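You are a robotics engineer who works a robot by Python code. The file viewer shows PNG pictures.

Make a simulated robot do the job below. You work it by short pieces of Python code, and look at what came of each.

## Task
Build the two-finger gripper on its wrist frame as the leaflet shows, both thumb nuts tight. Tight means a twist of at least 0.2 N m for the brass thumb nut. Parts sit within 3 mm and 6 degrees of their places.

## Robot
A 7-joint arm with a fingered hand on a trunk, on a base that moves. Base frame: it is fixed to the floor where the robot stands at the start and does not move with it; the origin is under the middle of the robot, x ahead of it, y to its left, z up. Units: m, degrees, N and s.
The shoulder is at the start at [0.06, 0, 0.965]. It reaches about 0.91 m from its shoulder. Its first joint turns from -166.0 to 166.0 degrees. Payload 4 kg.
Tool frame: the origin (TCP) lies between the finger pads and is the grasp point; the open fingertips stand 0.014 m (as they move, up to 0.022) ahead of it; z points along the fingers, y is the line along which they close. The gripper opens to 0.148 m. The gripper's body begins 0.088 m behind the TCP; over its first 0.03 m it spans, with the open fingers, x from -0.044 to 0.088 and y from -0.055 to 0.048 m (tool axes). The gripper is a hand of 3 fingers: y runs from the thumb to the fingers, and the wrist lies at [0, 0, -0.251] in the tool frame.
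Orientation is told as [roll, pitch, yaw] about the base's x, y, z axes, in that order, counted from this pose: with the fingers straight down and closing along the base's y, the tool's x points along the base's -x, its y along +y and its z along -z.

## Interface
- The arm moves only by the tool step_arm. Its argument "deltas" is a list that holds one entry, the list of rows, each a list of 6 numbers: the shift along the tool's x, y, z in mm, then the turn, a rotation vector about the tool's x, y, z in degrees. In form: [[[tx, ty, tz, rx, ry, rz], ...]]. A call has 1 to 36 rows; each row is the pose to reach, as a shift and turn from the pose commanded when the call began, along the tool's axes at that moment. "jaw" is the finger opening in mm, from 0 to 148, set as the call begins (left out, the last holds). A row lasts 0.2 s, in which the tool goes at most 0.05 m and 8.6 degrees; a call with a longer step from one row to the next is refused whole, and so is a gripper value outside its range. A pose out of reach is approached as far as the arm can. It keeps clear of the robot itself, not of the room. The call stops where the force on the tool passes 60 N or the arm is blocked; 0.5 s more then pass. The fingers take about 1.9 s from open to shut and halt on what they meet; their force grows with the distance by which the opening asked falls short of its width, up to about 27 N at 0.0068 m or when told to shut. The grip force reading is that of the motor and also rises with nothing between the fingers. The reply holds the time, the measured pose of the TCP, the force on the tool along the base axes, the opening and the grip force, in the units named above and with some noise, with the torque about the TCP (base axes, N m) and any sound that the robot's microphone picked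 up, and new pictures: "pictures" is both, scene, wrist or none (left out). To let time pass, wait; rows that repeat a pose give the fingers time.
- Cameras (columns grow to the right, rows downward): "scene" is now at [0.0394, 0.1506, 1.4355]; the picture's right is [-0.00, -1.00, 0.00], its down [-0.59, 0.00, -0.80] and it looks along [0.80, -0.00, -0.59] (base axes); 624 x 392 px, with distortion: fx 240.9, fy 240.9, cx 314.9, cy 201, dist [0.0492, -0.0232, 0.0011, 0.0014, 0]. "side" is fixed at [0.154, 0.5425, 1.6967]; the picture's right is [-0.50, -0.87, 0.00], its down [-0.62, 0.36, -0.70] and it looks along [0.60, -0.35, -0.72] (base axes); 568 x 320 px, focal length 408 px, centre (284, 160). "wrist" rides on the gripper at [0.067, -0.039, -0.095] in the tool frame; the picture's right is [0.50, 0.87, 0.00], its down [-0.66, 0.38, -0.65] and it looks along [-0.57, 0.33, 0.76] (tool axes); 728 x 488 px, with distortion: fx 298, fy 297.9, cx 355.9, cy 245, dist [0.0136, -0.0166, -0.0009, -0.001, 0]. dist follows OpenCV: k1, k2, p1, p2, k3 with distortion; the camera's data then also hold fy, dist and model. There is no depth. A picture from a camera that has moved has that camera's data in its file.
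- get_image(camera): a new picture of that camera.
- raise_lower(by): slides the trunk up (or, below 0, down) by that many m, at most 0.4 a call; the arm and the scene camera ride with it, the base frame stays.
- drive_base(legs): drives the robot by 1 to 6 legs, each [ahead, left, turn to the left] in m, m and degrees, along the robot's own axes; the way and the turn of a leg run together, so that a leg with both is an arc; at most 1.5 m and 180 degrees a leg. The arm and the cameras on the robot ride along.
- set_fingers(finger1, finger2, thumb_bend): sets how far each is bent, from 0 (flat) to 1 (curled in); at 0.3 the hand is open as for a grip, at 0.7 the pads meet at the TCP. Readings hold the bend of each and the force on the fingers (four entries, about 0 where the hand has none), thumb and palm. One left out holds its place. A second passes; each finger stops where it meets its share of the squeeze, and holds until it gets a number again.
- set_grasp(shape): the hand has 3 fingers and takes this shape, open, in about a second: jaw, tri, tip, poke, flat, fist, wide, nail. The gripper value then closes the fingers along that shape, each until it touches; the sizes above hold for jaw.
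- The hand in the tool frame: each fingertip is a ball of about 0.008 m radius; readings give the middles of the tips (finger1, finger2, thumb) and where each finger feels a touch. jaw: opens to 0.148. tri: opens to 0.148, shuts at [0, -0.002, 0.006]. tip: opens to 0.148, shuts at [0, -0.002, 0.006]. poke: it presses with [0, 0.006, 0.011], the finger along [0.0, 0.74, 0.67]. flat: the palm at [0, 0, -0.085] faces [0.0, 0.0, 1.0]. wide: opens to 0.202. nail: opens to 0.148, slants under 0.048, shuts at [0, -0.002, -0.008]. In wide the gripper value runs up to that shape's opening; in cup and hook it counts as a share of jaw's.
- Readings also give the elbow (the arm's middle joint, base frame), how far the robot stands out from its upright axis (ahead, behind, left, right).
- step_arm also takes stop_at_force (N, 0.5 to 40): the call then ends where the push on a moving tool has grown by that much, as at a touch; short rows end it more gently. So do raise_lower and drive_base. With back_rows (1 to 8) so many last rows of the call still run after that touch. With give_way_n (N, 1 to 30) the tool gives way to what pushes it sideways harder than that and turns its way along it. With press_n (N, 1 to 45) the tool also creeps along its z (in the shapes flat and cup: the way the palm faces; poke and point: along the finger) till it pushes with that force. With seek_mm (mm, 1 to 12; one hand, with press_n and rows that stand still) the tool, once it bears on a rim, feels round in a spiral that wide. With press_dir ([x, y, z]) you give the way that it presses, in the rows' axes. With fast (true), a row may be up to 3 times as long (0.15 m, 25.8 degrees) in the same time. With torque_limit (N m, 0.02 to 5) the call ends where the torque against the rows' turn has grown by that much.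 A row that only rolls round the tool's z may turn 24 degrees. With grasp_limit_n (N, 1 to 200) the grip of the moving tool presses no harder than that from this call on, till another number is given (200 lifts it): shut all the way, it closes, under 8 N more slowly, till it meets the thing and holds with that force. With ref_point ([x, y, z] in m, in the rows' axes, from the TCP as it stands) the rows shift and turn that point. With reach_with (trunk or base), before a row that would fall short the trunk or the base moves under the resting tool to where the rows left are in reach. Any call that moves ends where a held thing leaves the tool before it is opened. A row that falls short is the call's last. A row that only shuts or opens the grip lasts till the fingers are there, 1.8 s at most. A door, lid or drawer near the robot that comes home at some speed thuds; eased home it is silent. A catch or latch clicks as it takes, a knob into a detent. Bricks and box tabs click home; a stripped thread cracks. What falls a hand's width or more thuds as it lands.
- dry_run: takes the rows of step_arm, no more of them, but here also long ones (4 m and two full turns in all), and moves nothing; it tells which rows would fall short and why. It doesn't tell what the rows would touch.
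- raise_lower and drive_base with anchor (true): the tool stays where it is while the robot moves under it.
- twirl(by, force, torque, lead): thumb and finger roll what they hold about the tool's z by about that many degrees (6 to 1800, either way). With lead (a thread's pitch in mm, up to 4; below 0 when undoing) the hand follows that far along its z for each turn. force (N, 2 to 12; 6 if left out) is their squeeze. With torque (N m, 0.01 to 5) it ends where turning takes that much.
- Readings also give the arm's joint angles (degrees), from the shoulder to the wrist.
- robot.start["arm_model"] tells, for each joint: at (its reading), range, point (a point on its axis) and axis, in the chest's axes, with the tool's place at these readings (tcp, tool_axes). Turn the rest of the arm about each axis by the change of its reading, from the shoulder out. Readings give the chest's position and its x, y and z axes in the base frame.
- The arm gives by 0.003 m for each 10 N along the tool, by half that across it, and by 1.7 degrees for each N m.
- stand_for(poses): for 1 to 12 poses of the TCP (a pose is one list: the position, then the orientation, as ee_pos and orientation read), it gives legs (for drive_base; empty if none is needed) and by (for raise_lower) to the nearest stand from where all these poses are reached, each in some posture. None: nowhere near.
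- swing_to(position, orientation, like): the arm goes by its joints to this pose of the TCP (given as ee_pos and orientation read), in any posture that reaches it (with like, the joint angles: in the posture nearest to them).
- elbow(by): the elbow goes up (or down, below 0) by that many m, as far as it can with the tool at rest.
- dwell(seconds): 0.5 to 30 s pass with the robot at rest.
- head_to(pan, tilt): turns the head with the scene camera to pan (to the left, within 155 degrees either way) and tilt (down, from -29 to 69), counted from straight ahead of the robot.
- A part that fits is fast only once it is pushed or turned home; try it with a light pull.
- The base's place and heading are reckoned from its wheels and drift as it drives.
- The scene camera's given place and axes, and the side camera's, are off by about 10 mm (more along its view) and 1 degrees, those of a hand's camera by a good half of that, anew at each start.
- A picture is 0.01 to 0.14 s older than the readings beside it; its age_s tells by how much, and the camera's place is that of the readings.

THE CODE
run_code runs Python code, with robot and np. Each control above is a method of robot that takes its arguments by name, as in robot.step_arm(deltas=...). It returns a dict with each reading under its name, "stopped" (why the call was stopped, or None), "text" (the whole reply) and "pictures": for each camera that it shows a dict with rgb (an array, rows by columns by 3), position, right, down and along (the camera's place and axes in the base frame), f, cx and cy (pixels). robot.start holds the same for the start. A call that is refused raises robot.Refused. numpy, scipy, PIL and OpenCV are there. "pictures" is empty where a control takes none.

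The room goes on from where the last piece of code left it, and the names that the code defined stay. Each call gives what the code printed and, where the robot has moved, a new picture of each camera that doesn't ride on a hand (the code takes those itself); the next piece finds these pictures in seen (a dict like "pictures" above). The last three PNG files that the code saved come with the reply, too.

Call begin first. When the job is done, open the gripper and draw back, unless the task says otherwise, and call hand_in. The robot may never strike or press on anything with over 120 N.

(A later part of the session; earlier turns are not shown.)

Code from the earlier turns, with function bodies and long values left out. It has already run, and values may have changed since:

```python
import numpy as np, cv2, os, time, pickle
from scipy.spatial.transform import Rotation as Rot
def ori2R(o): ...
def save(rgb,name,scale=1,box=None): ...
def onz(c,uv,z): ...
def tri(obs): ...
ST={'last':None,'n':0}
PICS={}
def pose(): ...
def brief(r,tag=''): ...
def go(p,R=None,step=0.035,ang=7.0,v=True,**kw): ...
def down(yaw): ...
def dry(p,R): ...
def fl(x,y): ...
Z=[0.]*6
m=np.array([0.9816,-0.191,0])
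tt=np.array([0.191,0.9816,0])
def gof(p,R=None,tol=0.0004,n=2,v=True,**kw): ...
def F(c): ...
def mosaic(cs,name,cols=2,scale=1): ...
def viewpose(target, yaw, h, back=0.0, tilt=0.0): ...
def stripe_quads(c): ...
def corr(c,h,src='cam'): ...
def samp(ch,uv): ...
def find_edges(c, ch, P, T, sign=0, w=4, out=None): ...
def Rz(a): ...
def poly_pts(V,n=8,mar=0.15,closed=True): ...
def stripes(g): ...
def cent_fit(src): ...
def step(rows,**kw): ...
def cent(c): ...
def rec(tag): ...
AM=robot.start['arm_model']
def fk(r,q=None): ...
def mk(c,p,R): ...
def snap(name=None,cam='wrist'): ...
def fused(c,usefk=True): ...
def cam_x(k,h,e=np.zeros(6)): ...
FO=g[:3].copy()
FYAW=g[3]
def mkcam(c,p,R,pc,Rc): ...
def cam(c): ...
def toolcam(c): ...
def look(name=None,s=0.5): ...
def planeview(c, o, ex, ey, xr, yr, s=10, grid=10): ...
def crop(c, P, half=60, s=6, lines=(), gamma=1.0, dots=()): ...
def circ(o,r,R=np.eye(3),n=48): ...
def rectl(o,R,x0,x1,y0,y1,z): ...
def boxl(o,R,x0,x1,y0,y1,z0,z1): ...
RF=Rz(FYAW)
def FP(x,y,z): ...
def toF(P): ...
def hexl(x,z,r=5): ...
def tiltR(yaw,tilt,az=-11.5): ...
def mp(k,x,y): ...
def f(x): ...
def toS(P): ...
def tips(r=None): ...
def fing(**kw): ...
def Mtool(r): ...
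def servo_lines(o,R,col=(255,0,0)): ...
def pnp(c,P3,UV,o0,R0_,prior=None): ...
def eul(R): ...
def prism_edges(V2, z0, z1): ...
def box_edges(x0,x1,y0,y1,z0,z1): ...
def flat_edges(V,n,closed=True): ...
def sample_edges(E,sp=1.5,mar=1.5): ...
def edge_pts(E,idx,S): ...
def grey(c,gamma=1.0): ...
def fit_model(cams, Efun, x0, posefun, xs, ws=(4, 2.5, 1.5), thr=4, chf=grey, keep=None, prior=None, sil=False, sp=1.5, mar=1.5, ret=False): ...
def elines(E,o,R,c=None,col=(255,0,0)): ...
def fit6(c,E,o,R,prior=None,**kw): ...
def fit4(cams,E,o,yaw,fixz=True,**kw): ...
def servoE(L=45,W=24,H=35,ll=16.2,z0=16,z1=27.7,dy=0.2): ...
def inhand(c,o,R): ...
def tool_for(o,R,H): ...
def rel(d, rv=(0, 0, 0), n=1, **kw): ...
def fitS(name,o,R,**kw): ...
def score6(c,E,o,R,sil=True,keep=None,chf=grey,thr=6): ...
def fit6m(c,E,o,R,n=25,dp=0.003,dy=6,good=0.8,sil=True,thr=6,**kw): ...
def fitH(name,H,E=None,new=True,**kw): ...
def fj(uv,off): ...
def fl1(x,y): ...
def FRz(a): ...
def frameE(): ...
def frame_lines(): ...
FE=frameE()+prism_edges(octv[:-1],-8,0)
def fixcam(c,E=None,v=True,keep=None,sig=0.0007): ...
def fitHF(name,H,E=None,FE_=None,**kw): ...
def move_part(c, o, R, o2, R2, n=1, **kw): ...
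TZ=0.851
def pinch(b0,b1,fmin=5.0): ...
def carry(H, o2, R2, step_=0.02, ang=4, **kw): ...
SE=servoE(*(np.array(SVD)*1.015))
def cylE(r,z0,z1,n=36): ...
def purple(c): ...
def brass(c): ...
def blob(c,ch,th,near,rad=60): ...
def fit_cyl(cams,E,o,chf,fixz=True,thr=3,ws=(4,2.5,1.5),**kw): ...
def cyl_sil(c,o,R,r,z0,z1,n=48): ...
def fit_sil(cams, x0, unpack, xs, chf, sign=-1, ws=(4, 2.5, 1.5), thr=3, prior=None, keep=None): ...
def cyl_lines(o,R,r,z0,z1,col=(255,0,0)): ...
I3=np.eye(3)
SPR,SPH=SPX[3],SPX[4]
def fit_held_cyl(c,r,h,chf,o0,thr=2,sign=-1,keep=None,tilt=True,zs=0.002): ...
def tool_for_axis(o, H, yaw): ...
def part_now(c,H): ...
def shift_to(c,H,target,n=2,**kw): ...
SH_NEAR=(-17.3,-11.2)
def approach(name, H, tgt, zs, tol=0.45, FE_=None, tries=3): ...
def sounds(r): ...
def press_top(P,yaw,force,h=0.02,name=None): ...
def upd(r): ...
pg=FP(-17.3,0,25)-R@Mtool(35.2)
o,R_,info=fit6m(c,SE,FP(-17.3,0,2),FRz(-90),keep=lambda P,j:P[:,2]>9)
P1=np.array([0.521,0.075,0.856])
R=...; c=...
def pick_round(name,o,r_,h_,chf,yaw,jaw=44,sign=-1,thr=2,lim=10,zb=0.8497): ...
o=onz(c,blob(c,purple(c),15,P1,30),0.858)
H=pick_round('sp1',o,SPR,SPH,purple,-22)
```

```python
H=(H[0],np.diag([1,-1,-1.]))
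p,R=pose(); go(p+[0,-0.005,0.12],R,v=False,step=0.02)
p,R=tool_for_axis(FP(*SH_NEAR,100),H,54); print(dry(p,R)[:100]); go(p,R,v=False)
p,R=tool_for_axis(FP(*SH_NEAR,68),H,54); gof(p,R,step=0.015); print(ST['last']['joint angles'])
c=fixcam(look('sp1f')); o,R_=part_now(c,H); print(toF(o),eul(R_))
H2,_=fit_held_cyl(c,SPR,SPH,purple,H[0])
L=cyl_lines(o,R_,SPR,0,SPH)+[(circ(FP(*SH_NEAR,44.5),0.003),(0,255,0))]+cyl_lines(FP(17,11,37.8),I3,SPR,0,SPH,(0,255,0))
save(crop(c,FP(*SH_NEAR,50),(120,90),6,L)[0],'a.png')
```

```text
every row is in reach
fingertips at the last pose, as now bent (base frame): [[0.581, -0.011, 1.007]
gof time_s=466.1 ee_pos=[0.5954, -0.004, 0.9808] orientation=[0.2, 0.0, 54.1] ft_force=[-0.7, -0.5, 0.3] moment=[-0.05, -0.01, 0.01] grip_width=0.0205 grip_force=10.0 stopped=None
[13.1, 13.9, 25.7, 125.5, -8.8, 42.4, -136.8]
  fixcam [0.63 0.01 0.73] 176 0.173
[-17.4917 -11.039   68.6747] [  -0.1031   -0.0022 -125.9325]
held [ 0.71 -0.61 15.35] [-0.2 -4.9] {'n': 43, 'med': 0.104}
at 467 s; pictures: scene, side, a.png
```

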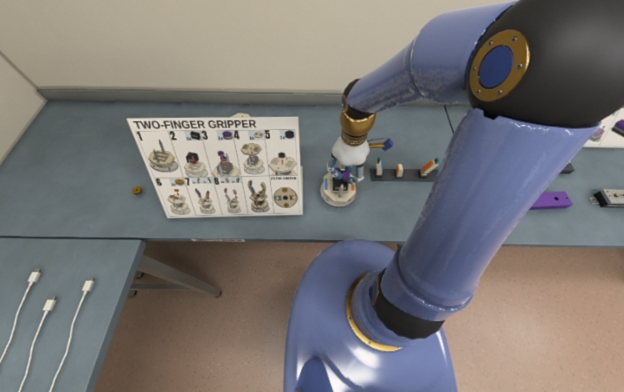

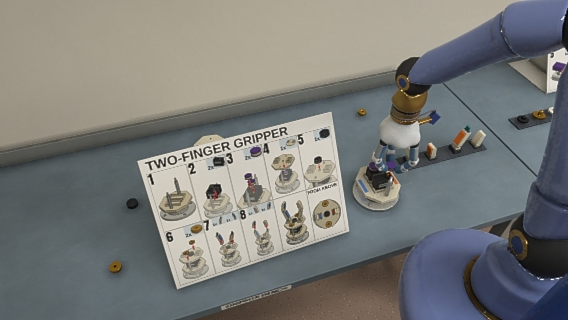

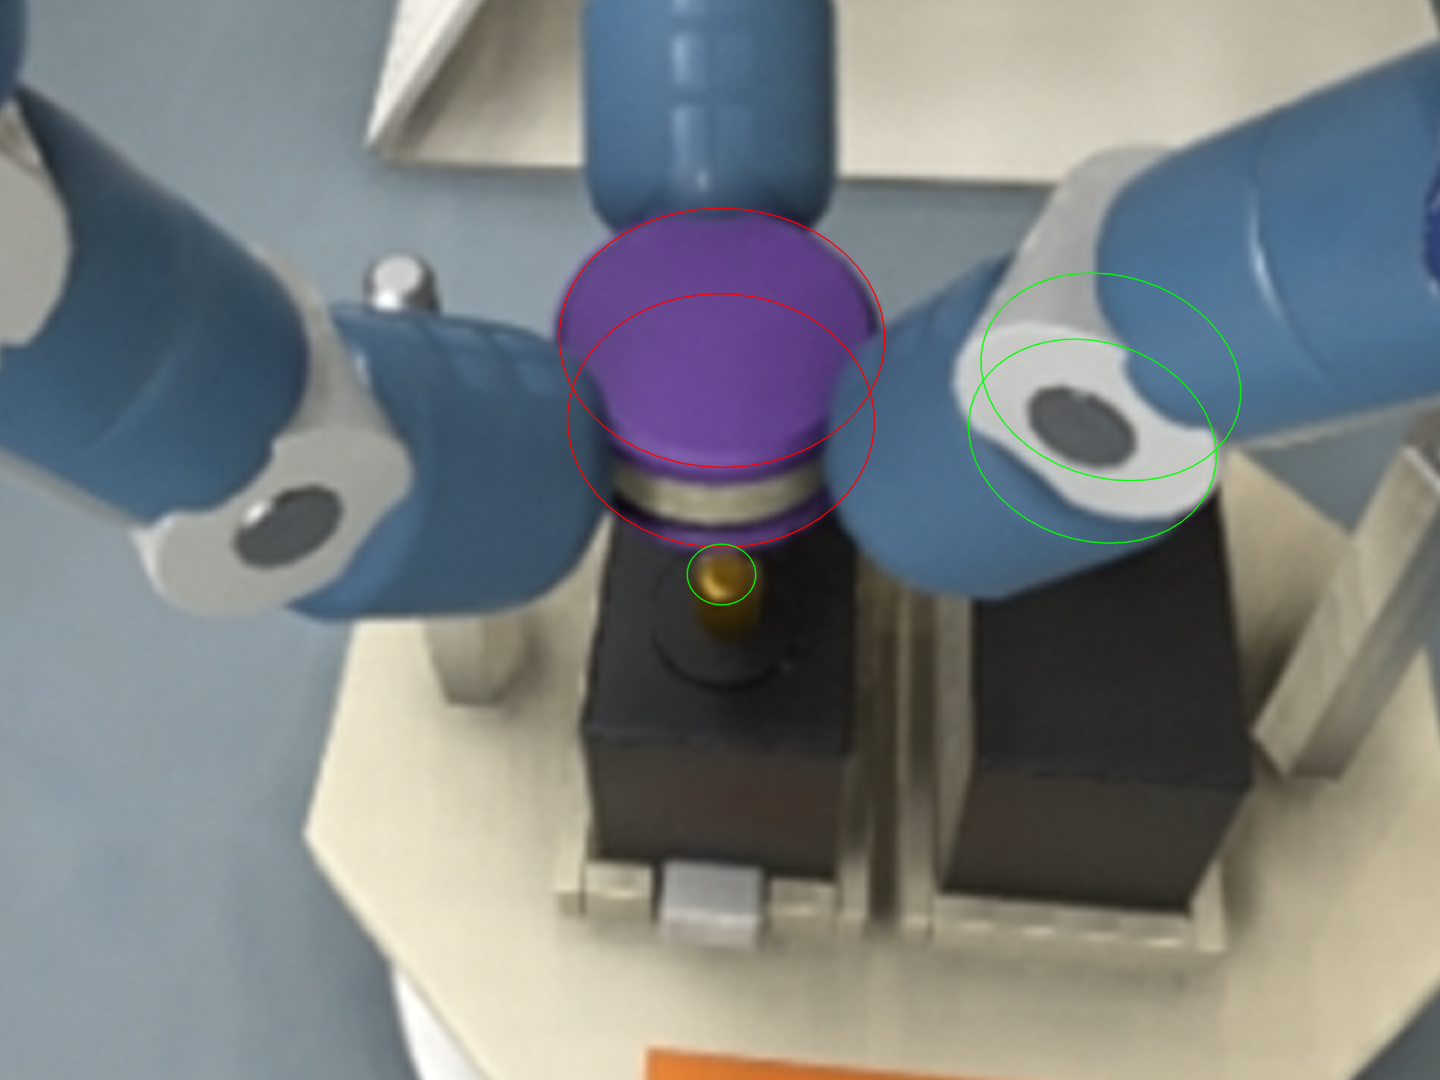

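```python
H=((H[0]+H2[0])/2,H[1]); SH_NEAR=(-16.9,-11.3)
c=approach('sp1g',H,SH_NEAR,[48],tol=0.6)
r=rel([0,0,-13],n=9,stop_at_force=3); brief(r)
c=fixcam(look('sp1h')); H2,_=fit_held_cyl(c,SPR,SPH,purple,H[0]); o,R_=part_now(c,H2); print(toF(o),ST['last']['mean force'])
save(crop(c,FP(*SH_NEAR,45),(120,90),6,cyl_lines(o,R_,SPR,0,SPH))[0],'a.png')
```

```text
at [-17.62 -10.98  68.59] [0.28, 0.0, -0.35]
  at [-17.31 -10.32  48.91] [0.16, -0.31, 0.01]
  at [-16.83 -12.19  47.05] [-0.42, 0.15, 0.34]
  at [-15.81 -11.35  48.82]
   >> 475.7 ['heard: snap', 'stopped in row 9: the force on the tool changed by as much as was aske'] ['heard']
 time_s=475.7 ee_pos=[0.5979, -0.003, 0.9493] orientation=[0.2, 0.0, 54.1] ft_force=[0.2, 0.2, 2.5] moment=[-0.05, -0.06, -0.01] grip_width=0.0206 grip_force=10.0 stopped=stopped in row 9: the force on the tool changed by as much as was asked; the commanded pose now lies on the row's line, as far along as the tool got heard=snap
  fixcam [ 0.86 -0.19  0.77] 186 0.21
held [ 0.96 -0.27 13.83] [-3.3 -0.6] {'n': 42, 'med': 0.175}
[-16.8992 -11.0951  38.727 ] [0.3, -0.5, 1.99]
at 476 s; pictures: scene, side, a.png
```

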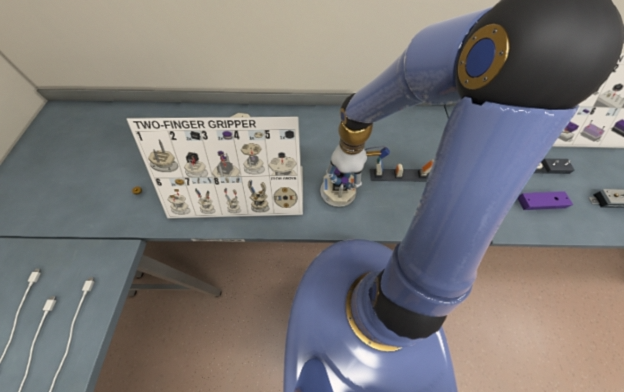

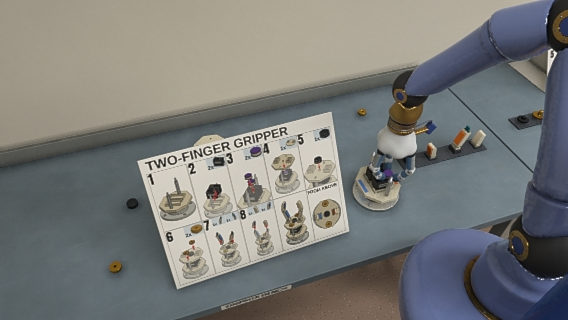

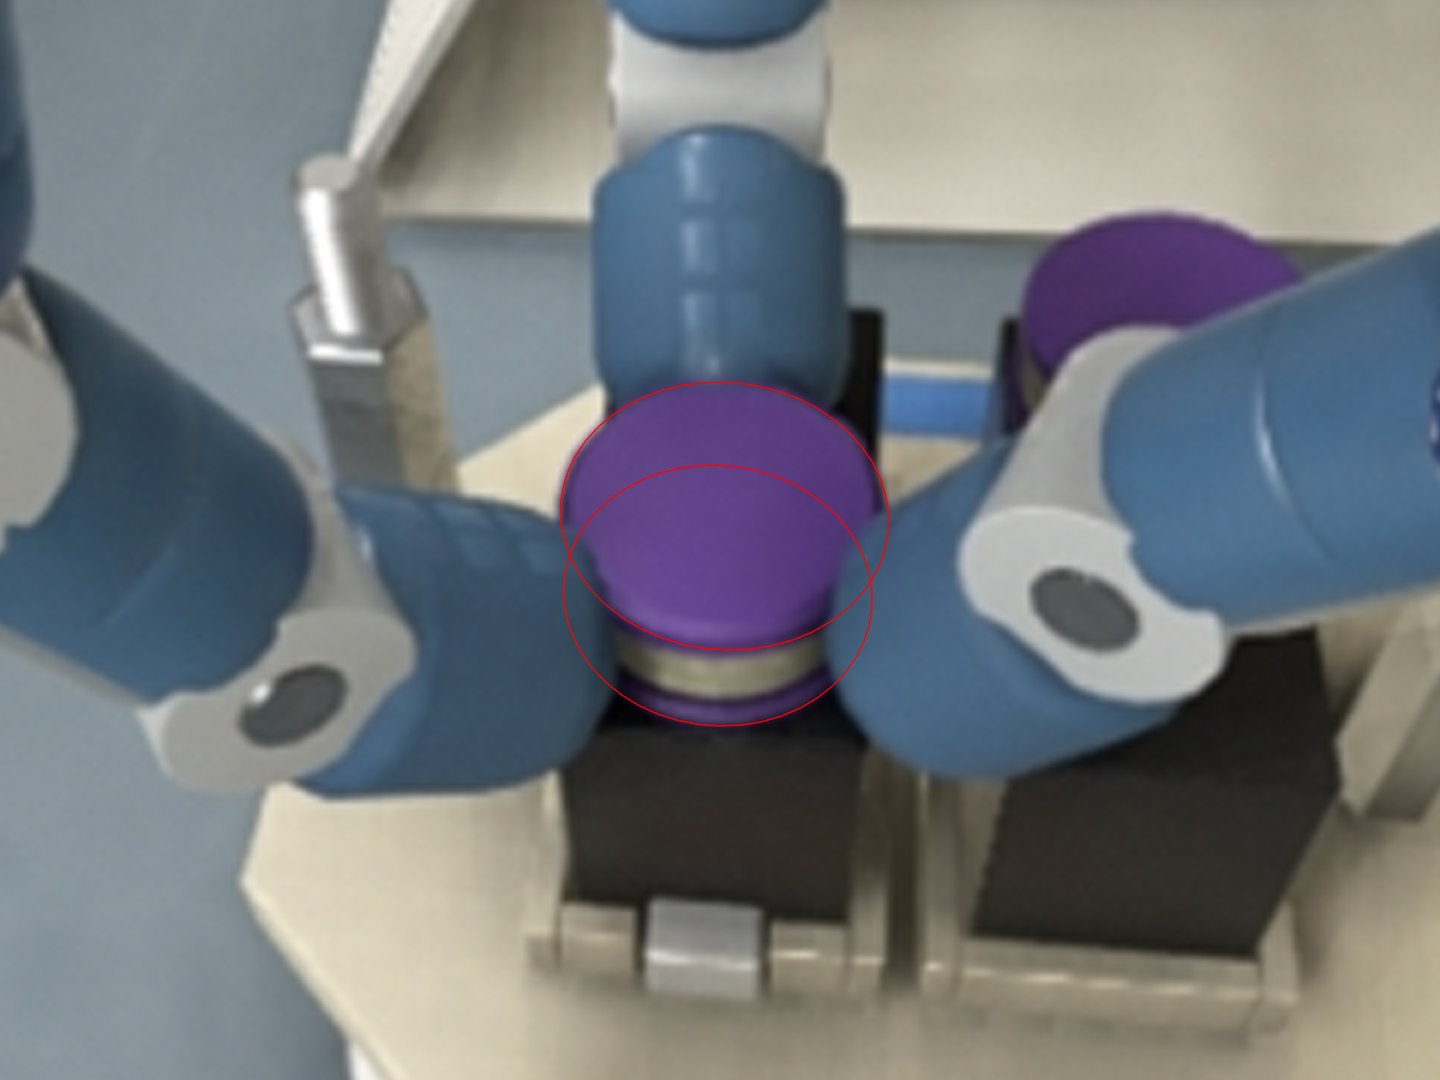

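```python
r=step([Z]*3,jaw=44); rel([0,0,45],n=3); step([Z]*2,jaw=0,grasp_limit_n=200)
press_top(FP(-17,-11,49),54,[12])
go(FP(-10,-20,120),down(30),v=False,jaw=110)
ks=[]
for i,(yaw,h,back,tl) in enumerate([(40,0.07,0.06,15),(-41,0.075,0.03,0)]):
    p,R=viewpose(FP(0,0,44),yaw,h,back,tl); t_=dry(p,R); print(t_[:20])
    if t_.startswith('every'): go(p,R,v=False); look(f'd{i}'); ks.append(f'd{i}')
cams=[fixcam(cam(k)) for k in ks]
for s_ in (1,-1):
    x,info=fit_sil(cams,FP(17*s_,11*s_,38),lambda x,j:(x[:3],I3,SPR,0,SPH),[.001]*3,purple,thr=2); print(toF(x),info)
mosaic([crop(c,FP(0,0,35),90,4)[0] for c in cams],'a.png')
```

```text
>> 485.8 ['stopped in row 9: the force on the tool changed by as much as was aske'] []
touch [-17.21 -11.16  66.52] [0.13, -0.28, 1.92] (r5.3 a32 z6.4) (r6.1 a148 z6.5) (r6.2 a-92 z6.4) True
press 12 [-17.32 -11.34  66.02] [-0.75, -0.91, 11.08] (r5.3 a32 z6.4) (r6.9 a167 z5.7) (r6.2 a-92 z6.4)
after [-17.26 -11.17  66.49] [0.04, 0.18, 0.4] (r5.3 a32 z6.4) (r6.3 a155 z7.0) (r6.2 a-92 z6.4)
every row is in reac
every row is in reac
  fixcam [ 0.48 -0.34  1.21] 271 0.302
  fixcam [-0.12  0.29  0.49] 285 0.172
[17.3773 10.902  38.189 ] {'n': 91, 'med': 0.159}
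[-16.7851 -11.0957  38.5031] {'n': 92, 'med': 0.288}
at 497 s; pictures: scene, side, a.png
```

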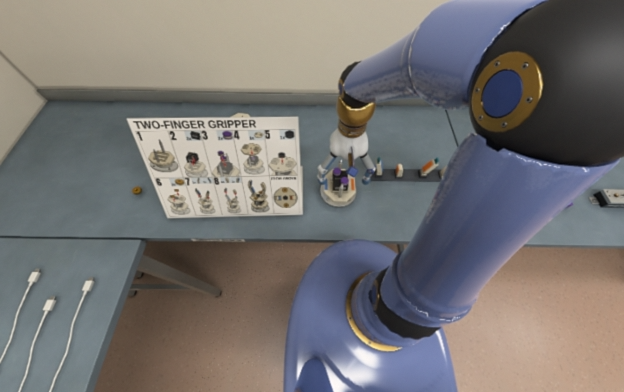

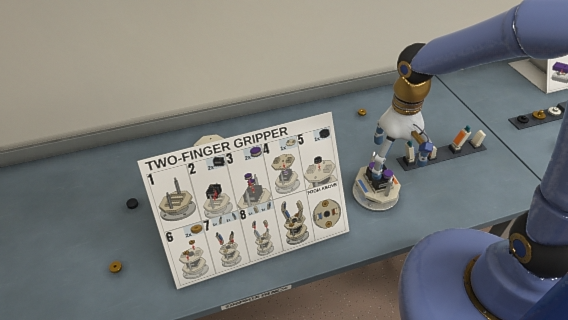

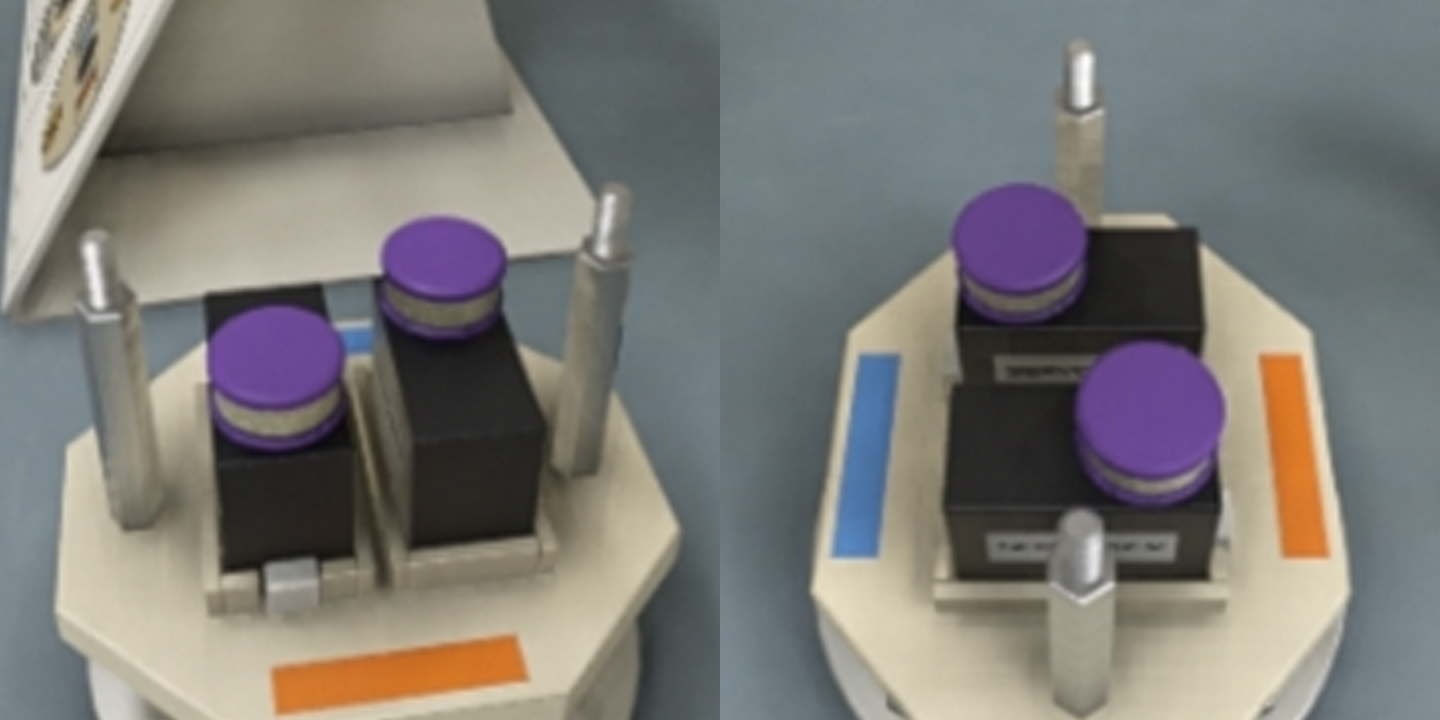

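```python
def mt(P): P=np.array(P); return np.array([P@m,P@tt,P[2]])
def MT(a,b,z): return m*a+tt*b+np.array([0,0,z])
go([0.58,0.0,1.22],down(-30),v=False,jaw=148)
ims=[]
for nm,p,R in [('L0',MT(0.56,0.30,1.25),tiltR(-10,0)),('L1',MT(0.74,0.22,1.22),tiltR(30,8,10))]:
    t_=dry(p,R); print(t_[:100])
    if t_.startswith('every'): go(p,R,v=False); c=look(nm); save(F(c),nm+'.png',2); print(ST['last']['joint angles'],ST['last']['elbow'])
```

```text
every row is in reach
fingertips at the last pose, as now bent (base frame): [[0.547, 0.239, 1.242],
[-10.2, 10.0, 32.8, 80.1, -5.4, 91.6, -48.7] [0.3302, 0.0233, 1.4559]
every row is in reach
fingertips at the last pose, as now bent (base frame): [[0.688, 0.077, 1.204],
[0.6, 26.9, 32.3, 63.0, -15.0, 85.8, -103.7] [0.4253, -0.0112, 1.4127]
at 504 s; pictures: scene, side, L0.png, L1.png
```

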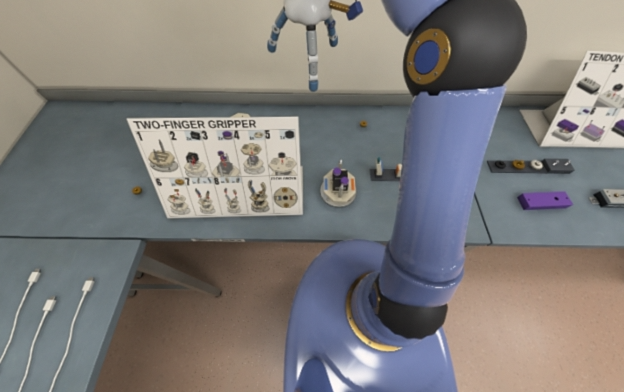

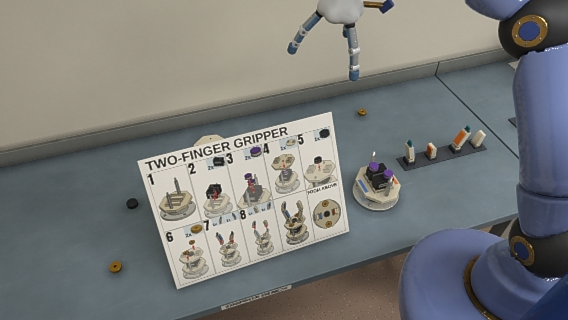

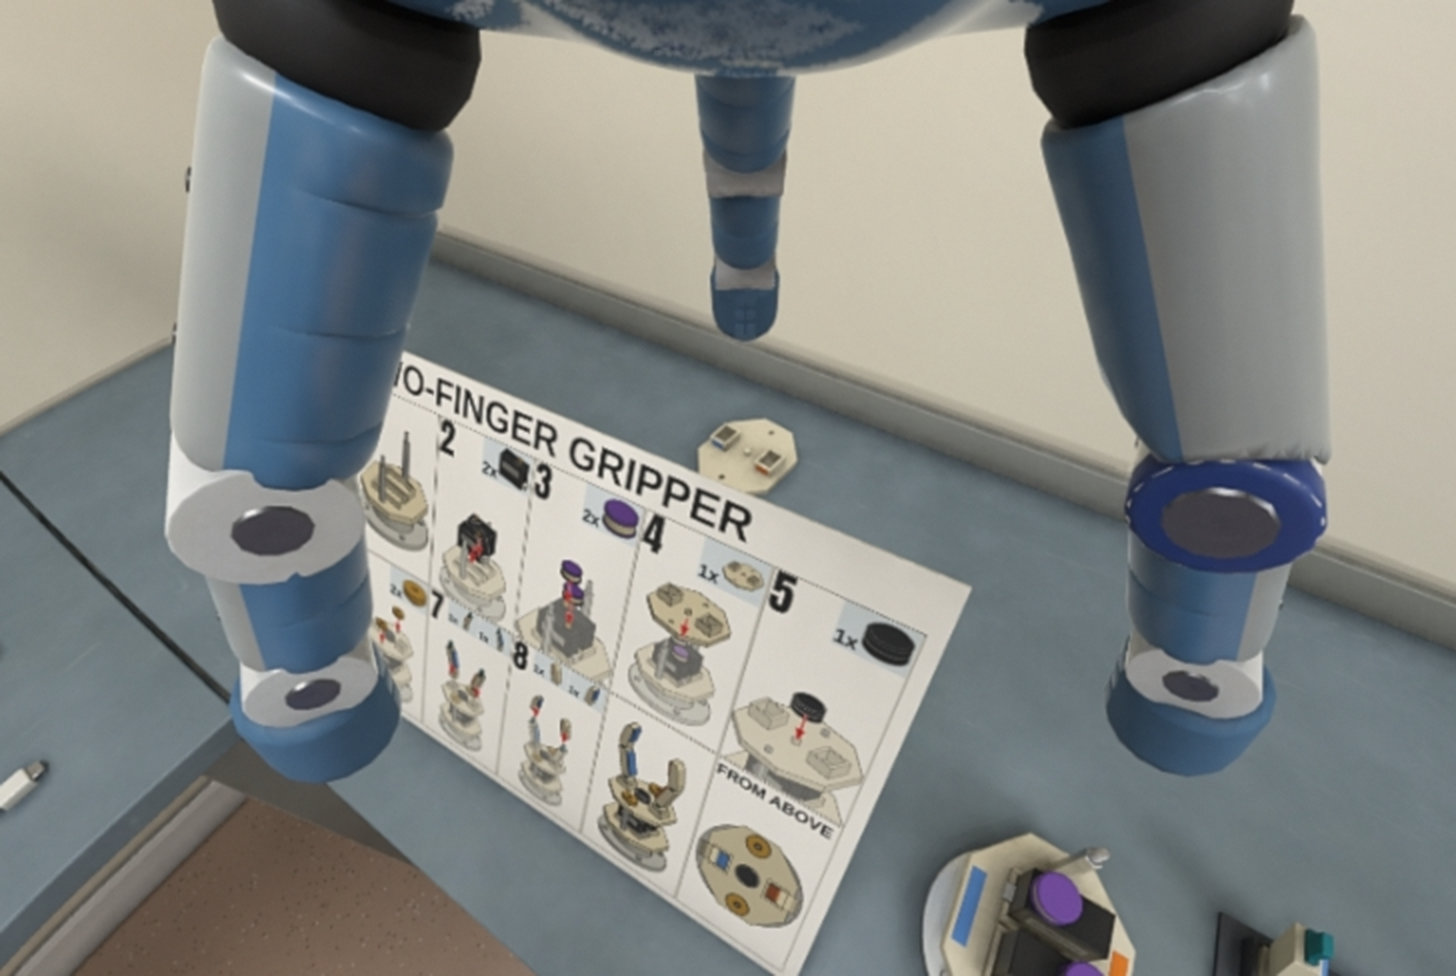

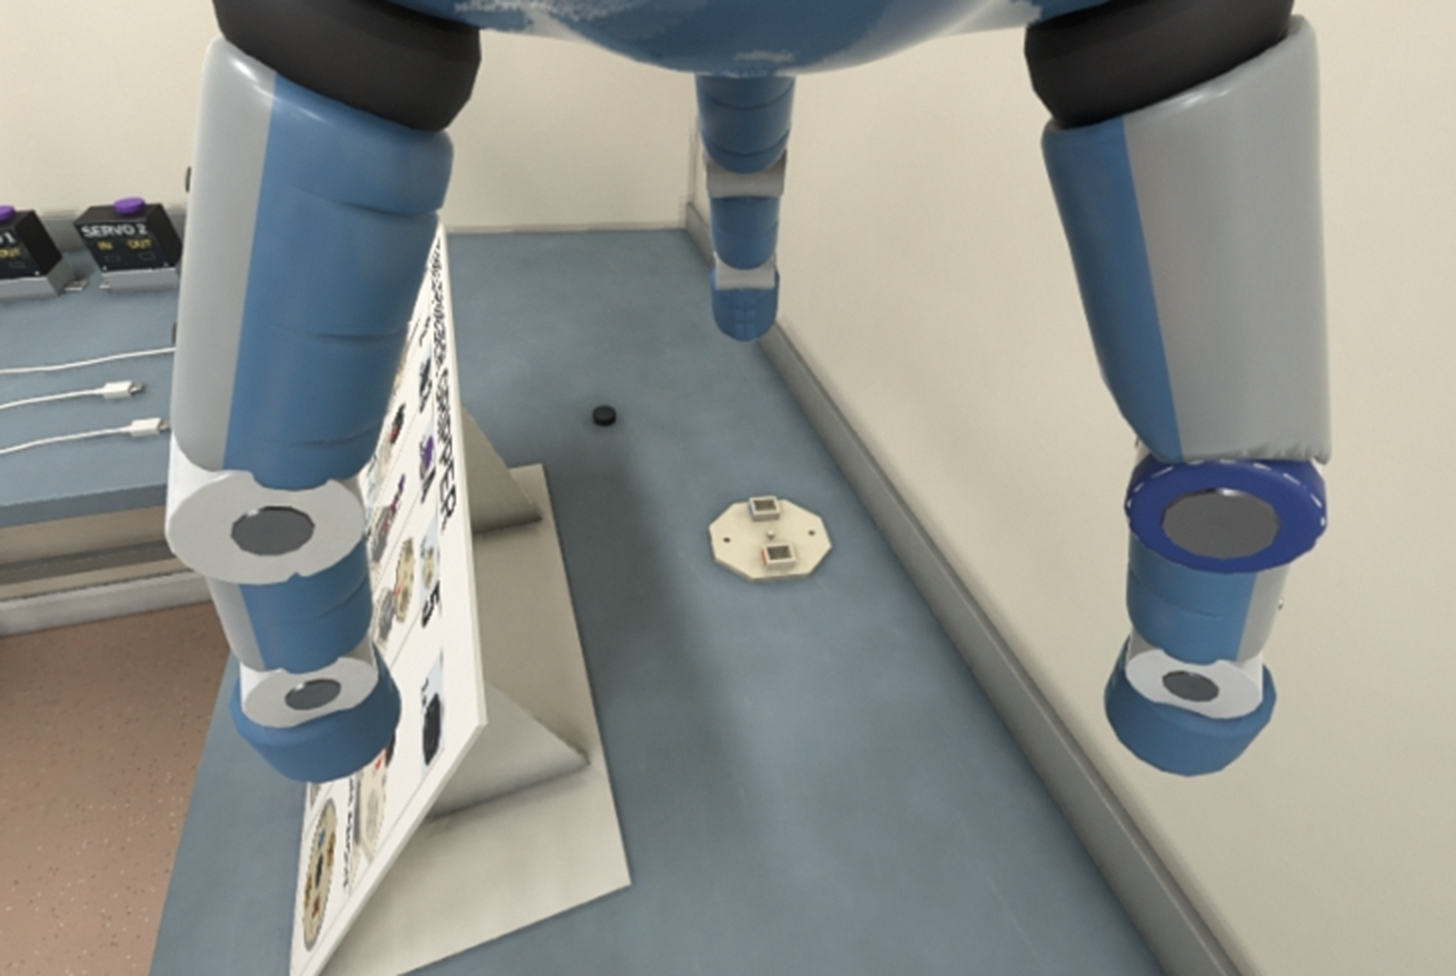

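```python
c0,c1=cam('L0'),cam('L1')
LTR,e=tri([(c0,fl(971,587)),(c1,fl(478,724))]); print('TR',mt(LTR),e)
LTL=onz(c1,fl(441,225),LTR[2]); print('TL',mt(LTL), 'check',mt(onz(c0,fl(405,352),LTR[2])))
PL,e=tri([(c0,fl(747,451)),(c1,fl(771,536))]); print('plate',PL,mt(PL),e)
print('holes',[mt(onz(c1,fl(*q),0.857)) for q in [(726,540),(812,533)]])
PAD=onz(c1,fl(604,415),0.856); print('pad',PAD,mt(PAD))
print('stand',[mt(onz(c1,fl(*q),0.853)) for q in [(631,884),(542,464)]])
print('rail',[mt(onz(c1,fl(*q),0.85)) for q in [(1160,965),(790,385),(686,230)]])
print('corner of benches',mt(onz(c0,fl(238,712),0.85)),mt(onz(c0,fl(0,925),0.85)))
def links(r):
    q=np.array(r['joint angles'])-np.array(AM['at']);Rm=np.eye(3);t=np.zeros(3);P=[]
    for i in range(7):
        a=np.array(AM['axis'][i]);a=a/np.linalg.norm(a);pt=np.array(AM['point'][i])
        P.append(Rm@pt+t)
        Ri=Rot.from_rotvec(a*np.radians(q[i])).as_matrix();t=t+Rm@(pt-Ri@pt);Rm=Rm@Ri
    P.append(Rm@np.array(AM['tcp'])+t)
    return np.array(r['chest position'])+np.array(P)@np.array(r['chest axes'])
print(links(ST['last']).round(3))
r_=PICS['sv1h']['r']; print(links(r_).round(3))
```

```text
TR [0.667  0.2429 1.1152] [0.2, 0.2]
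TL [0.6542 0.6567 1.1152] check [0.6552 0.6064 1.1152]
plate [0.9849 0.3153 0.8575] [0.9066 0.4976 0.8575] [0.9, 0.9]
holes [array([0.8595, 0.5033, 0.857 ]), array([0.9496, 0.4904, 0.857 ])]
pad [0.9029 0.5696 0.856 ] [0.7775 0.7316 0.856 ]
stand [array([0.7098, 0.2438, 0.853 ]), array([0.6974, 0.6618, 0.853 ])]
rail [array([1.0231, 0.094 , 0.85  ]), array([1.0366, 0.7557, 0.85  ]), array([1.0371, 1.2986, 0.85  ])]
corner of benches [0.4371 0.7155 0.85  ] [0.249  0.7227 0.85  ]
[[ 0.244  0.004  0.966]
 [ 0.244  0.004  1.127]
 [ 0.289 -0.006  1.218]
 [ 0.424 -0.014  1.414]
 [ 0.524  0.007  1.456]
 [ 0.734  0.07   1.47 ]
 [ 0.743  0.072  1.4  ]
 [ 0.768  0.076  1.221]]
[[ 0.245  0.004  0.961]
 [ 0.245  0.004  1.123]
 [ 0.341 -0.005  1.153]
 [ 0.576 -0.01   1.192]
 [ 0.686 -0.004  1.193]
 [ 0.891  0.039  1.128]
 [ 0.91   0.025  1.062]
 [ 0.959 -0.013  0.892]]
at 504 s; pictures: none, as the robot has not moved
```

```python
print('leg',mt(onz(PICS['down1'],(438/2,581/2),0)),mt(onz(PICS['down0'],(452/2,412/2),0)))
cb=PICS['body']
for z in (0.15,0.22,0.3): print(z,[onz(cb,fl(*q),z)[:2].round(3) for q in [(865,950),(790,900),(745,830),(715,690),(1000,890),(1100,790)]])
print('deck', [onz(PICS['down1'],(x/2,y/2),0.895) - np.array([0.166,0.0206,0]) for x,y in [(570,700),(590,580),(640,505)]])
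go(MT(0.58,0.05,1.22),down(-30),v=False)
r=upd(robot.raise_lower(by=0.027)); print(r['trunk travel left (down, up)'],r['stands out'])
r=upd(robot.head_to(pan=60,tilt=65)); PICS['h2']=r['pictures']['scene']; save(r['pictures']['scene']['rgb'],'a.png',2)
```

```text
leg [0.388  0.7815 0.    ] [0.3896 0.7849 0.    ]
0.15 [array([0.1  , 0.221]), array([0.177, 0.154]), array([0.219, 0.057]), array([ 0.23 , -0.191]), array([-0.095,  0.186]), array([-0.315,  0.083])]
0.22 [array([0.117, 0.246]), array([0.187, 0.184]), array([0.226, 0.095]), array([ 0.236, -0.132]), array([-0.063,  0.214]), array([-0.264,  0.12 ])]
0.3 [array([0.136, 0.274]), array([0.199, 0.219]), array([0.233, 0.139]), array([ 0.243, -0.065]), array([-0.025,  0.245]), array([-0.206,  0.161])]
deck [array([0.0168, 0.2197, 0.895 ]), array([0.1404, 0.177 , 0.895 ]), array([0.2238, 0.0935, 0.895 ])]
[-0.589, 0.001] [0.49, 0.35, 0.329, 0.283]
at 508 s; pictures: scene, side, a.png
```

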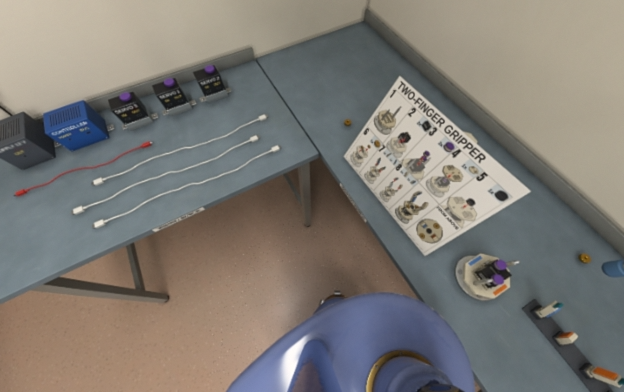

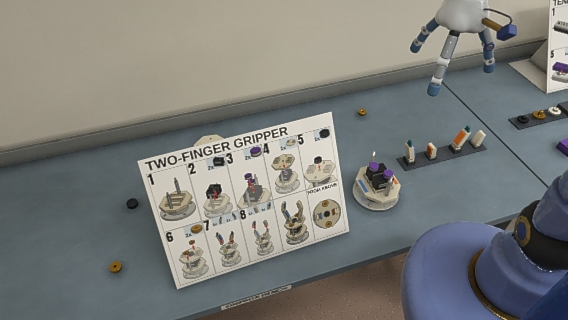

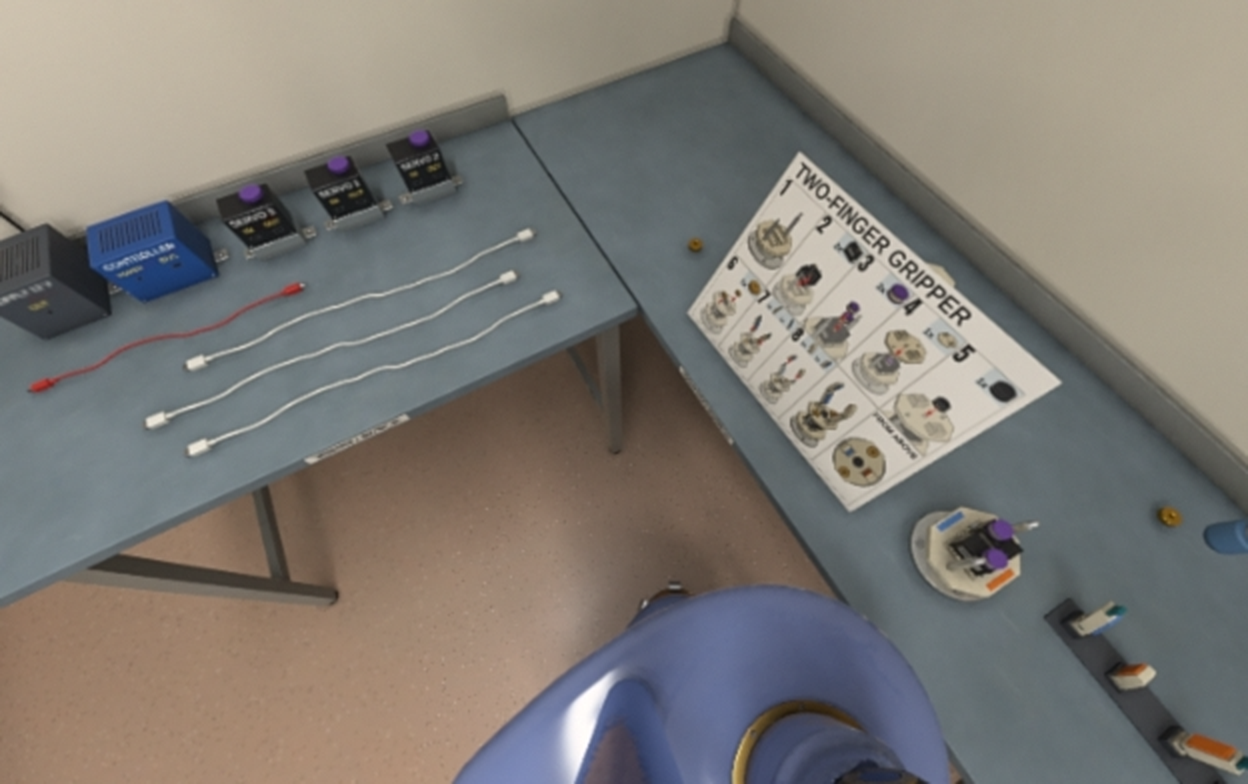

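```python
print('wheel',mt(onz(PICS['h2'],(675/2,583/2),0.06)),'leg',mt(onz(PICS['h2'],(615/2,452/2),0)),'edge',mt(onz(PICS['h2'],(400/2,405/2),0.85)))
print(ST['last']['ee_pos'],ST['last']['robot x, y, heading'],mt(ST['last']['chest position']))
r=upd(robot.drive_base(legs=[[-0.003,0.39,0]])); print(r['stopped'],r['robot x, y, heading'],mt(r['chest position']),r['ee_pos'])
PICS['h3']=r['pictures']['scene']; save(r['pictures']['scene']['rgb'],'a.png',2)
```

```text
wheel [0.3304 0.2999 0.06  ] leg [0.385  0.7606 0.    ] edge [-0.0071  0.7423  0.85  ]
[0.5768, -0.0591, 1.2463] [0.1859, 0.0152, -11.3] [0.1801 0.0504 1.1525]
None [0.256, 0.4003, -11.1] [0.1735 0.4414 1.1537] [0.6455, 0.3277, 1.2466]
at 512 s; pictures: scene, side, a.png
```

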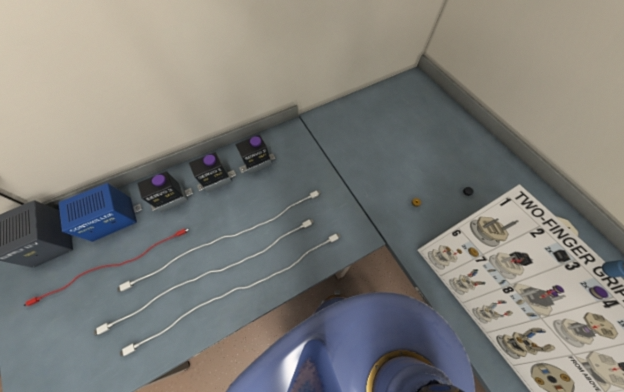

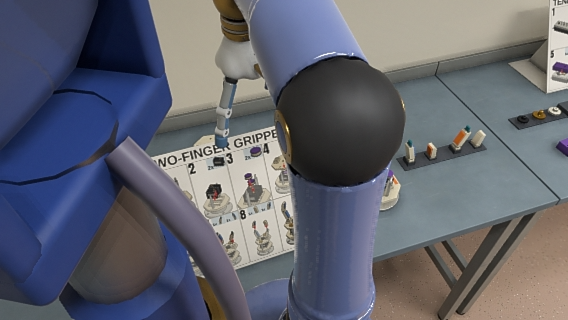

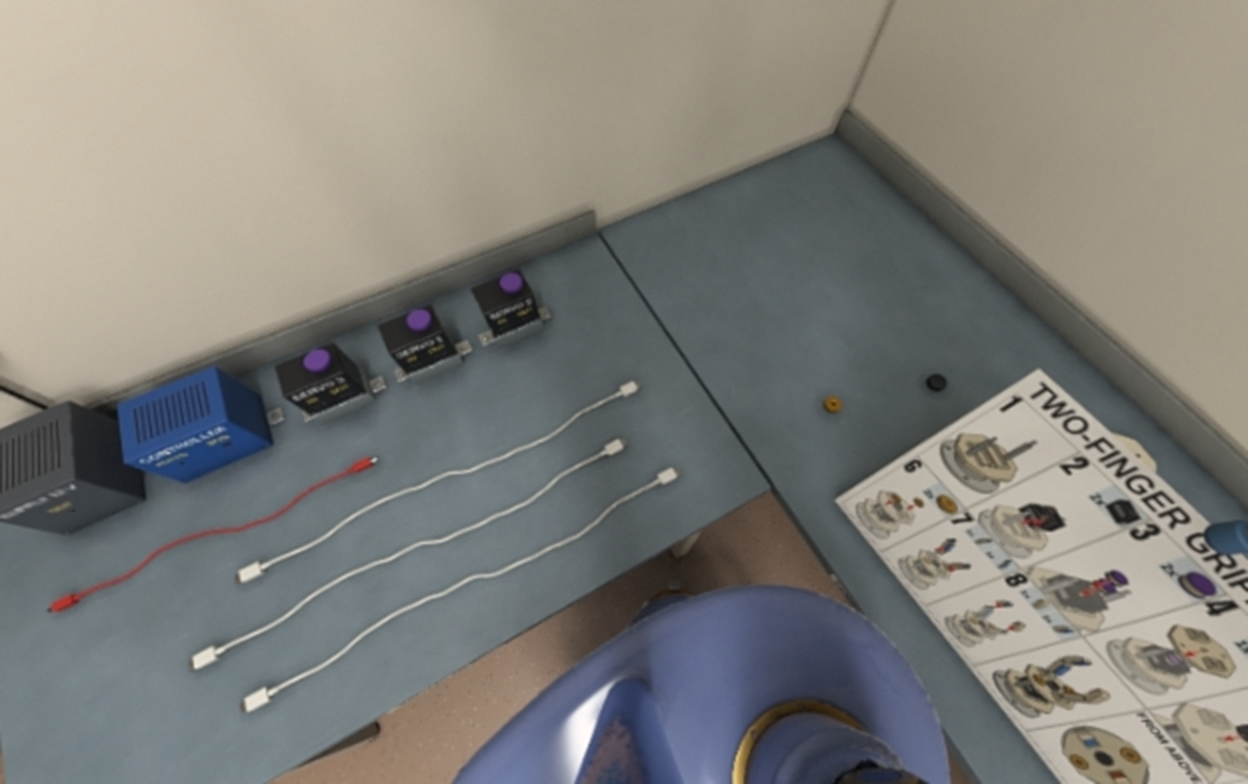

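```python
go(FP(-30,0,330),down(-41),v=False,jaw=120)
ks=[]
for i,(yaw,h,back) in enumerate([(-41,0.15,0.03),(10,0.14,0.03)]):
    p,R=viewpose(FO,yaw,h,back,0); go(p,R,v=False); look(f'e{i}'); ks.append(f'e{i}'); print(ST['last']['joint angles'],ST['last']['elbow'])
def refit_frame(ks,E=None,**kw):
    global FO,FYAW,RF
    cams=[cam(k) for k in ks]; E=FE if E is None else E; best=None
    for dx in (0,-4,4,-8,8):
        for dy in (0,-4,4,-8,8):
            o,yaw,info=fit4(cams,E,FO+[dx/1000,dy/1000,0],FYAW,fixz=False,thr=10,sil=True,ws=(6,4,2.5,1.5),**kw)
            sc=np.mean([score6(c,E,o,Rz(yaw),thr=10,keep=kw.get('keep')) for c in cams])
            if best is None or sc>best[0]: best=(sc,o,yaw,info['med'])
            if sc>0.6: break
        if best[0]>0.6: break
    print('frame',best,'shift',((best[1]-FO)*1000).round(1),round(best[2]-FYAW,2))
    FO,FYAW=best[1],best[2]; RF=Rz(FYAW); return cams
FO_old,FYAW_old=FO.copy(),FYAW
cams=refit_frame(ks)
mosaic([crop(c,FP(0,0,25),90,4,frame_lines())[0] for c in cams],'a.png')
```

```text
[43.6, 25.3, 0.2, 97.5, 0.2, 57.2, -103.0] [0.413, 0.2443, 1.4421]
[52.1, 29.5, 10.7, 92.6, -6.3, 58.4, -150.7] [0.408, 0.2157, 1.4259]
frame (np.float64(0.6846513799318177), array([0.6126, 0.0016, 0.8976]), np.float64(-11.856192299629203), 0.1885542877714126) shift [-3.8 -1.8  0.1] -0.22
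at 519 s; pictures: scene, side, a.png
```

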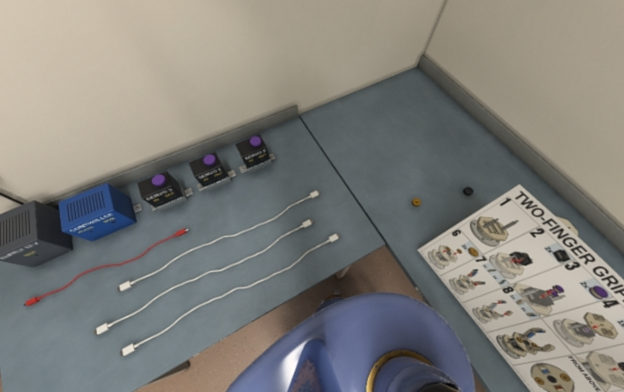

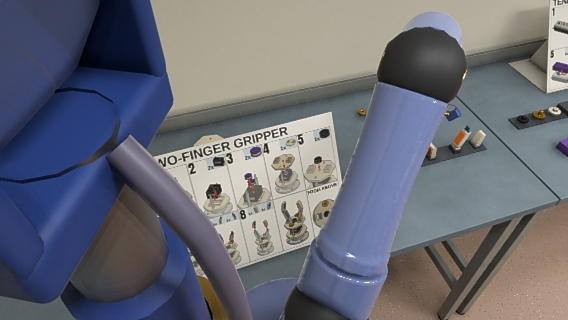

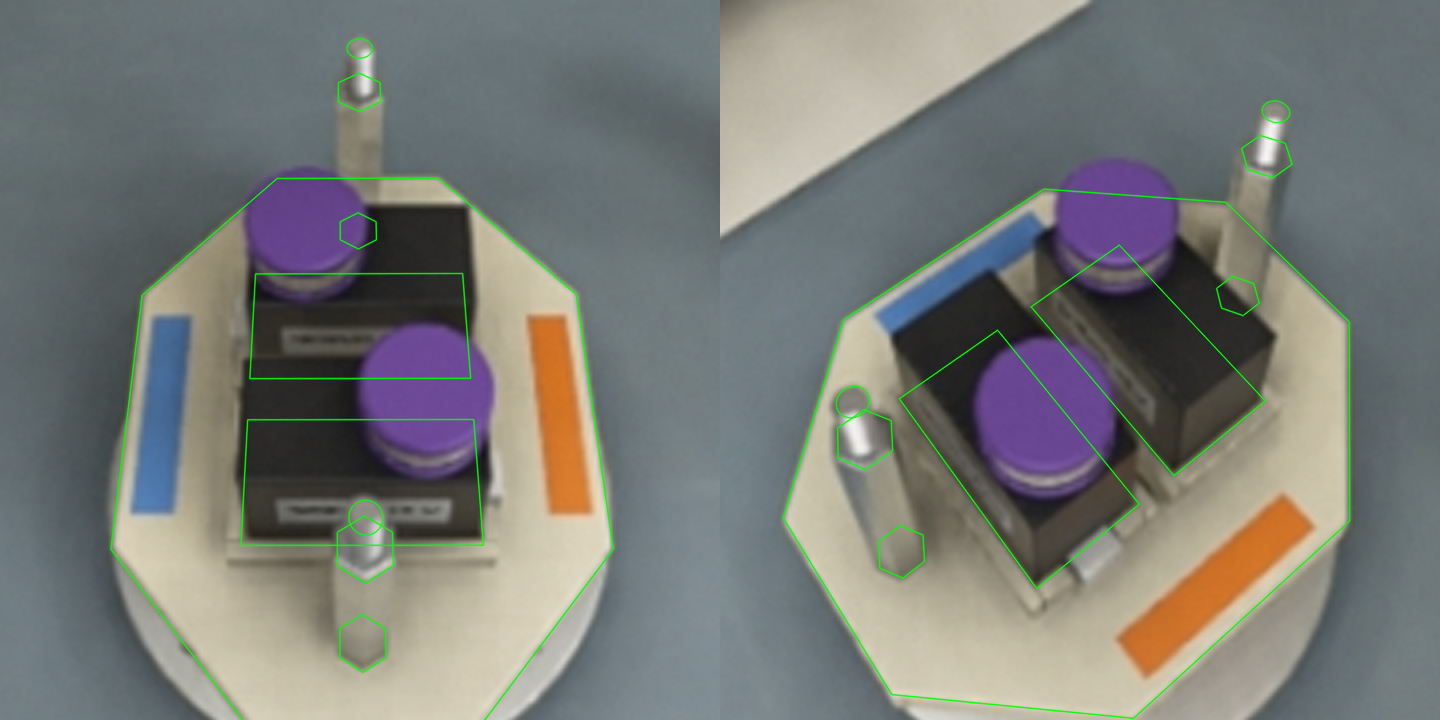

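```python
DR=FO-FO_old
def leaflet_pts():
    A=MT(0.667,0.243,1.116)+DR;B=MT(0.654,0.657,1.116)+DR;A0=MT(0.518,0.238,0.85)+DR;B0=MT(0.505,0.652,0.85)+DR
    s=np.linspace(0,1,60)[:,None,None];w=np.linspace(0,1,40)[None,:,None]
    return ((A+(B-A)*s)*w+(A0+(B0-A0)*s)*(1-w)).reshape(-1,3)
LP=leaflet_pts()
def segd(P,a,b):
    d=b-a;s=np.clip((P-a)@d/(d@d+1e-12),0,1);return np.linalg.norm(P-a-s[:,None]*d,axis=1).min()
def clear(r=None):
    r=r or ST['last'];P=links(r);p,R=np.array(r['ee_pos']),ori2R(r['orientation'])
    caps={'upper':(P[1],P[3],0.062),'elbow':(P[3],P[3],0.072),'fore1':(P[3],P[4],0.055),'fore2':(P[4],P[5],0.048),'wrist':(P[5],p+R@[0,0,-0.12],0.05),'cam':(p+R@[0.03,-0.02,-0.13],p+R@[0.075,-0.042,-0.105],0.025)}
    for i,t_ in enumerate(r['fingertips']):
        t_=np.array(t_);u_=t_[:2]/max(np.linalg.norm(t_[:2]),1e-6) if np.linalg.norm(t_[:2])>0.012 else np.array([[.866,.5],[-.866,.5],[0,-1]][i]);mid=np.r_[u_*max(0.056,min(0.07,np.linalg.norm(t_[:2])+0.025)),-0.046]
        caps[f'f{i}']=(p+R@t_,p+R@mid,0.012);caps[f'g{i}']=(p+R@np.r_[u_*0.04,-0.09],p+R@mid,0.013)
    d={k:segd(LP,a,b)-rr for k,(a,b,rr) in caps.items()};k=min(d,key=d.get);return d[k],k
def guarded(p,R,seg=0.03,minc=0.02,v=True,**kw):
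    p=np.array(p,float);p0,R0_=pose();rv=Rot.from_matrix(R@R0_.T).as_rotvec()
    n=int(max(1,np.ceil(np.linalg.norm(p-p0)/seg),np.ceil(np.degrees(np.linalg.norm(rv))/20)))
    t_=dry(p,R)
    if not t_.startswith('every'): print(t_); raise RuntimeError('short')
    for i in range(1,n+1):
        r=go(p0+(p-p0)*i/n,Rot.from_rotvec(rv*i/n).as_matrix()@R0_,v=False,step=0.02,ang=5,**kw);d,k=clear()
        if v: print('  ',mt(r['ee_pos']).round(3),'clear',round(d,3),k,'j3',r['joint angles'][2],'j4',r['joint angles'][3],'chest z',r['chest position'][2])
        if r['stopped'] or d<minc: raise RuntimeError(f'guard {d} {k} {r["stopped"]}')
    return r
go(FP(0,0,310),down(-41),v=False)
go(MT(0.70,0.45,1.22),tiltR(-41,10),v=False); print(clear())
guarded(MT(0.86,0.495,1.17),tiltR(-48,18,-18),0.06)
guarded(MT(0.90,0.495,1.0),tiltR(-48,18,-18),0.03)
c=look('pl0'); save(F(c),'a.png',2)
```

```text
(np.float64(0.08425429945346696), 'f0')
   [0.754 0.464 1.204] clear 0.085 f2 j3 16.5 j4 80.0 chest z 1.1537
   [0.804 0.479 1.188] clear 0.112 f2 j3 15.4 j4 71.1 chest z 1.1537
   [0.861 0.495 1.17 ] clear 0.133 cam j3 16.4 j4 58.9 chest z 1.1547
   [0.869 0.494 1.142] clear 0.116 cam j3 16.0 j4 60.9 chest z 1.1547
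   [0.874 0.496 1.113] clear 0.102 cam j3 15.7 j4 63.4 chest z 1.1547
   [0.881 0.496 1.085] clear 0.095 cam j3 14.8 j4 64.5 chest z 1.1547
   [0.886 0.496 1.056] clear 0.094 cam j3 14.7 j4 64.3 chest z 1.1547
   [0.895 0.494 1.028] clear 0.102 cam j3 14.0 j4 64.3 chest z 1.1547
   [0.9   0.495 1.   ] clear 0.113 cam j3 13.1 j4 63.3 chest z 1.1547
at 533 s; pictures: scene, side, a.png
```

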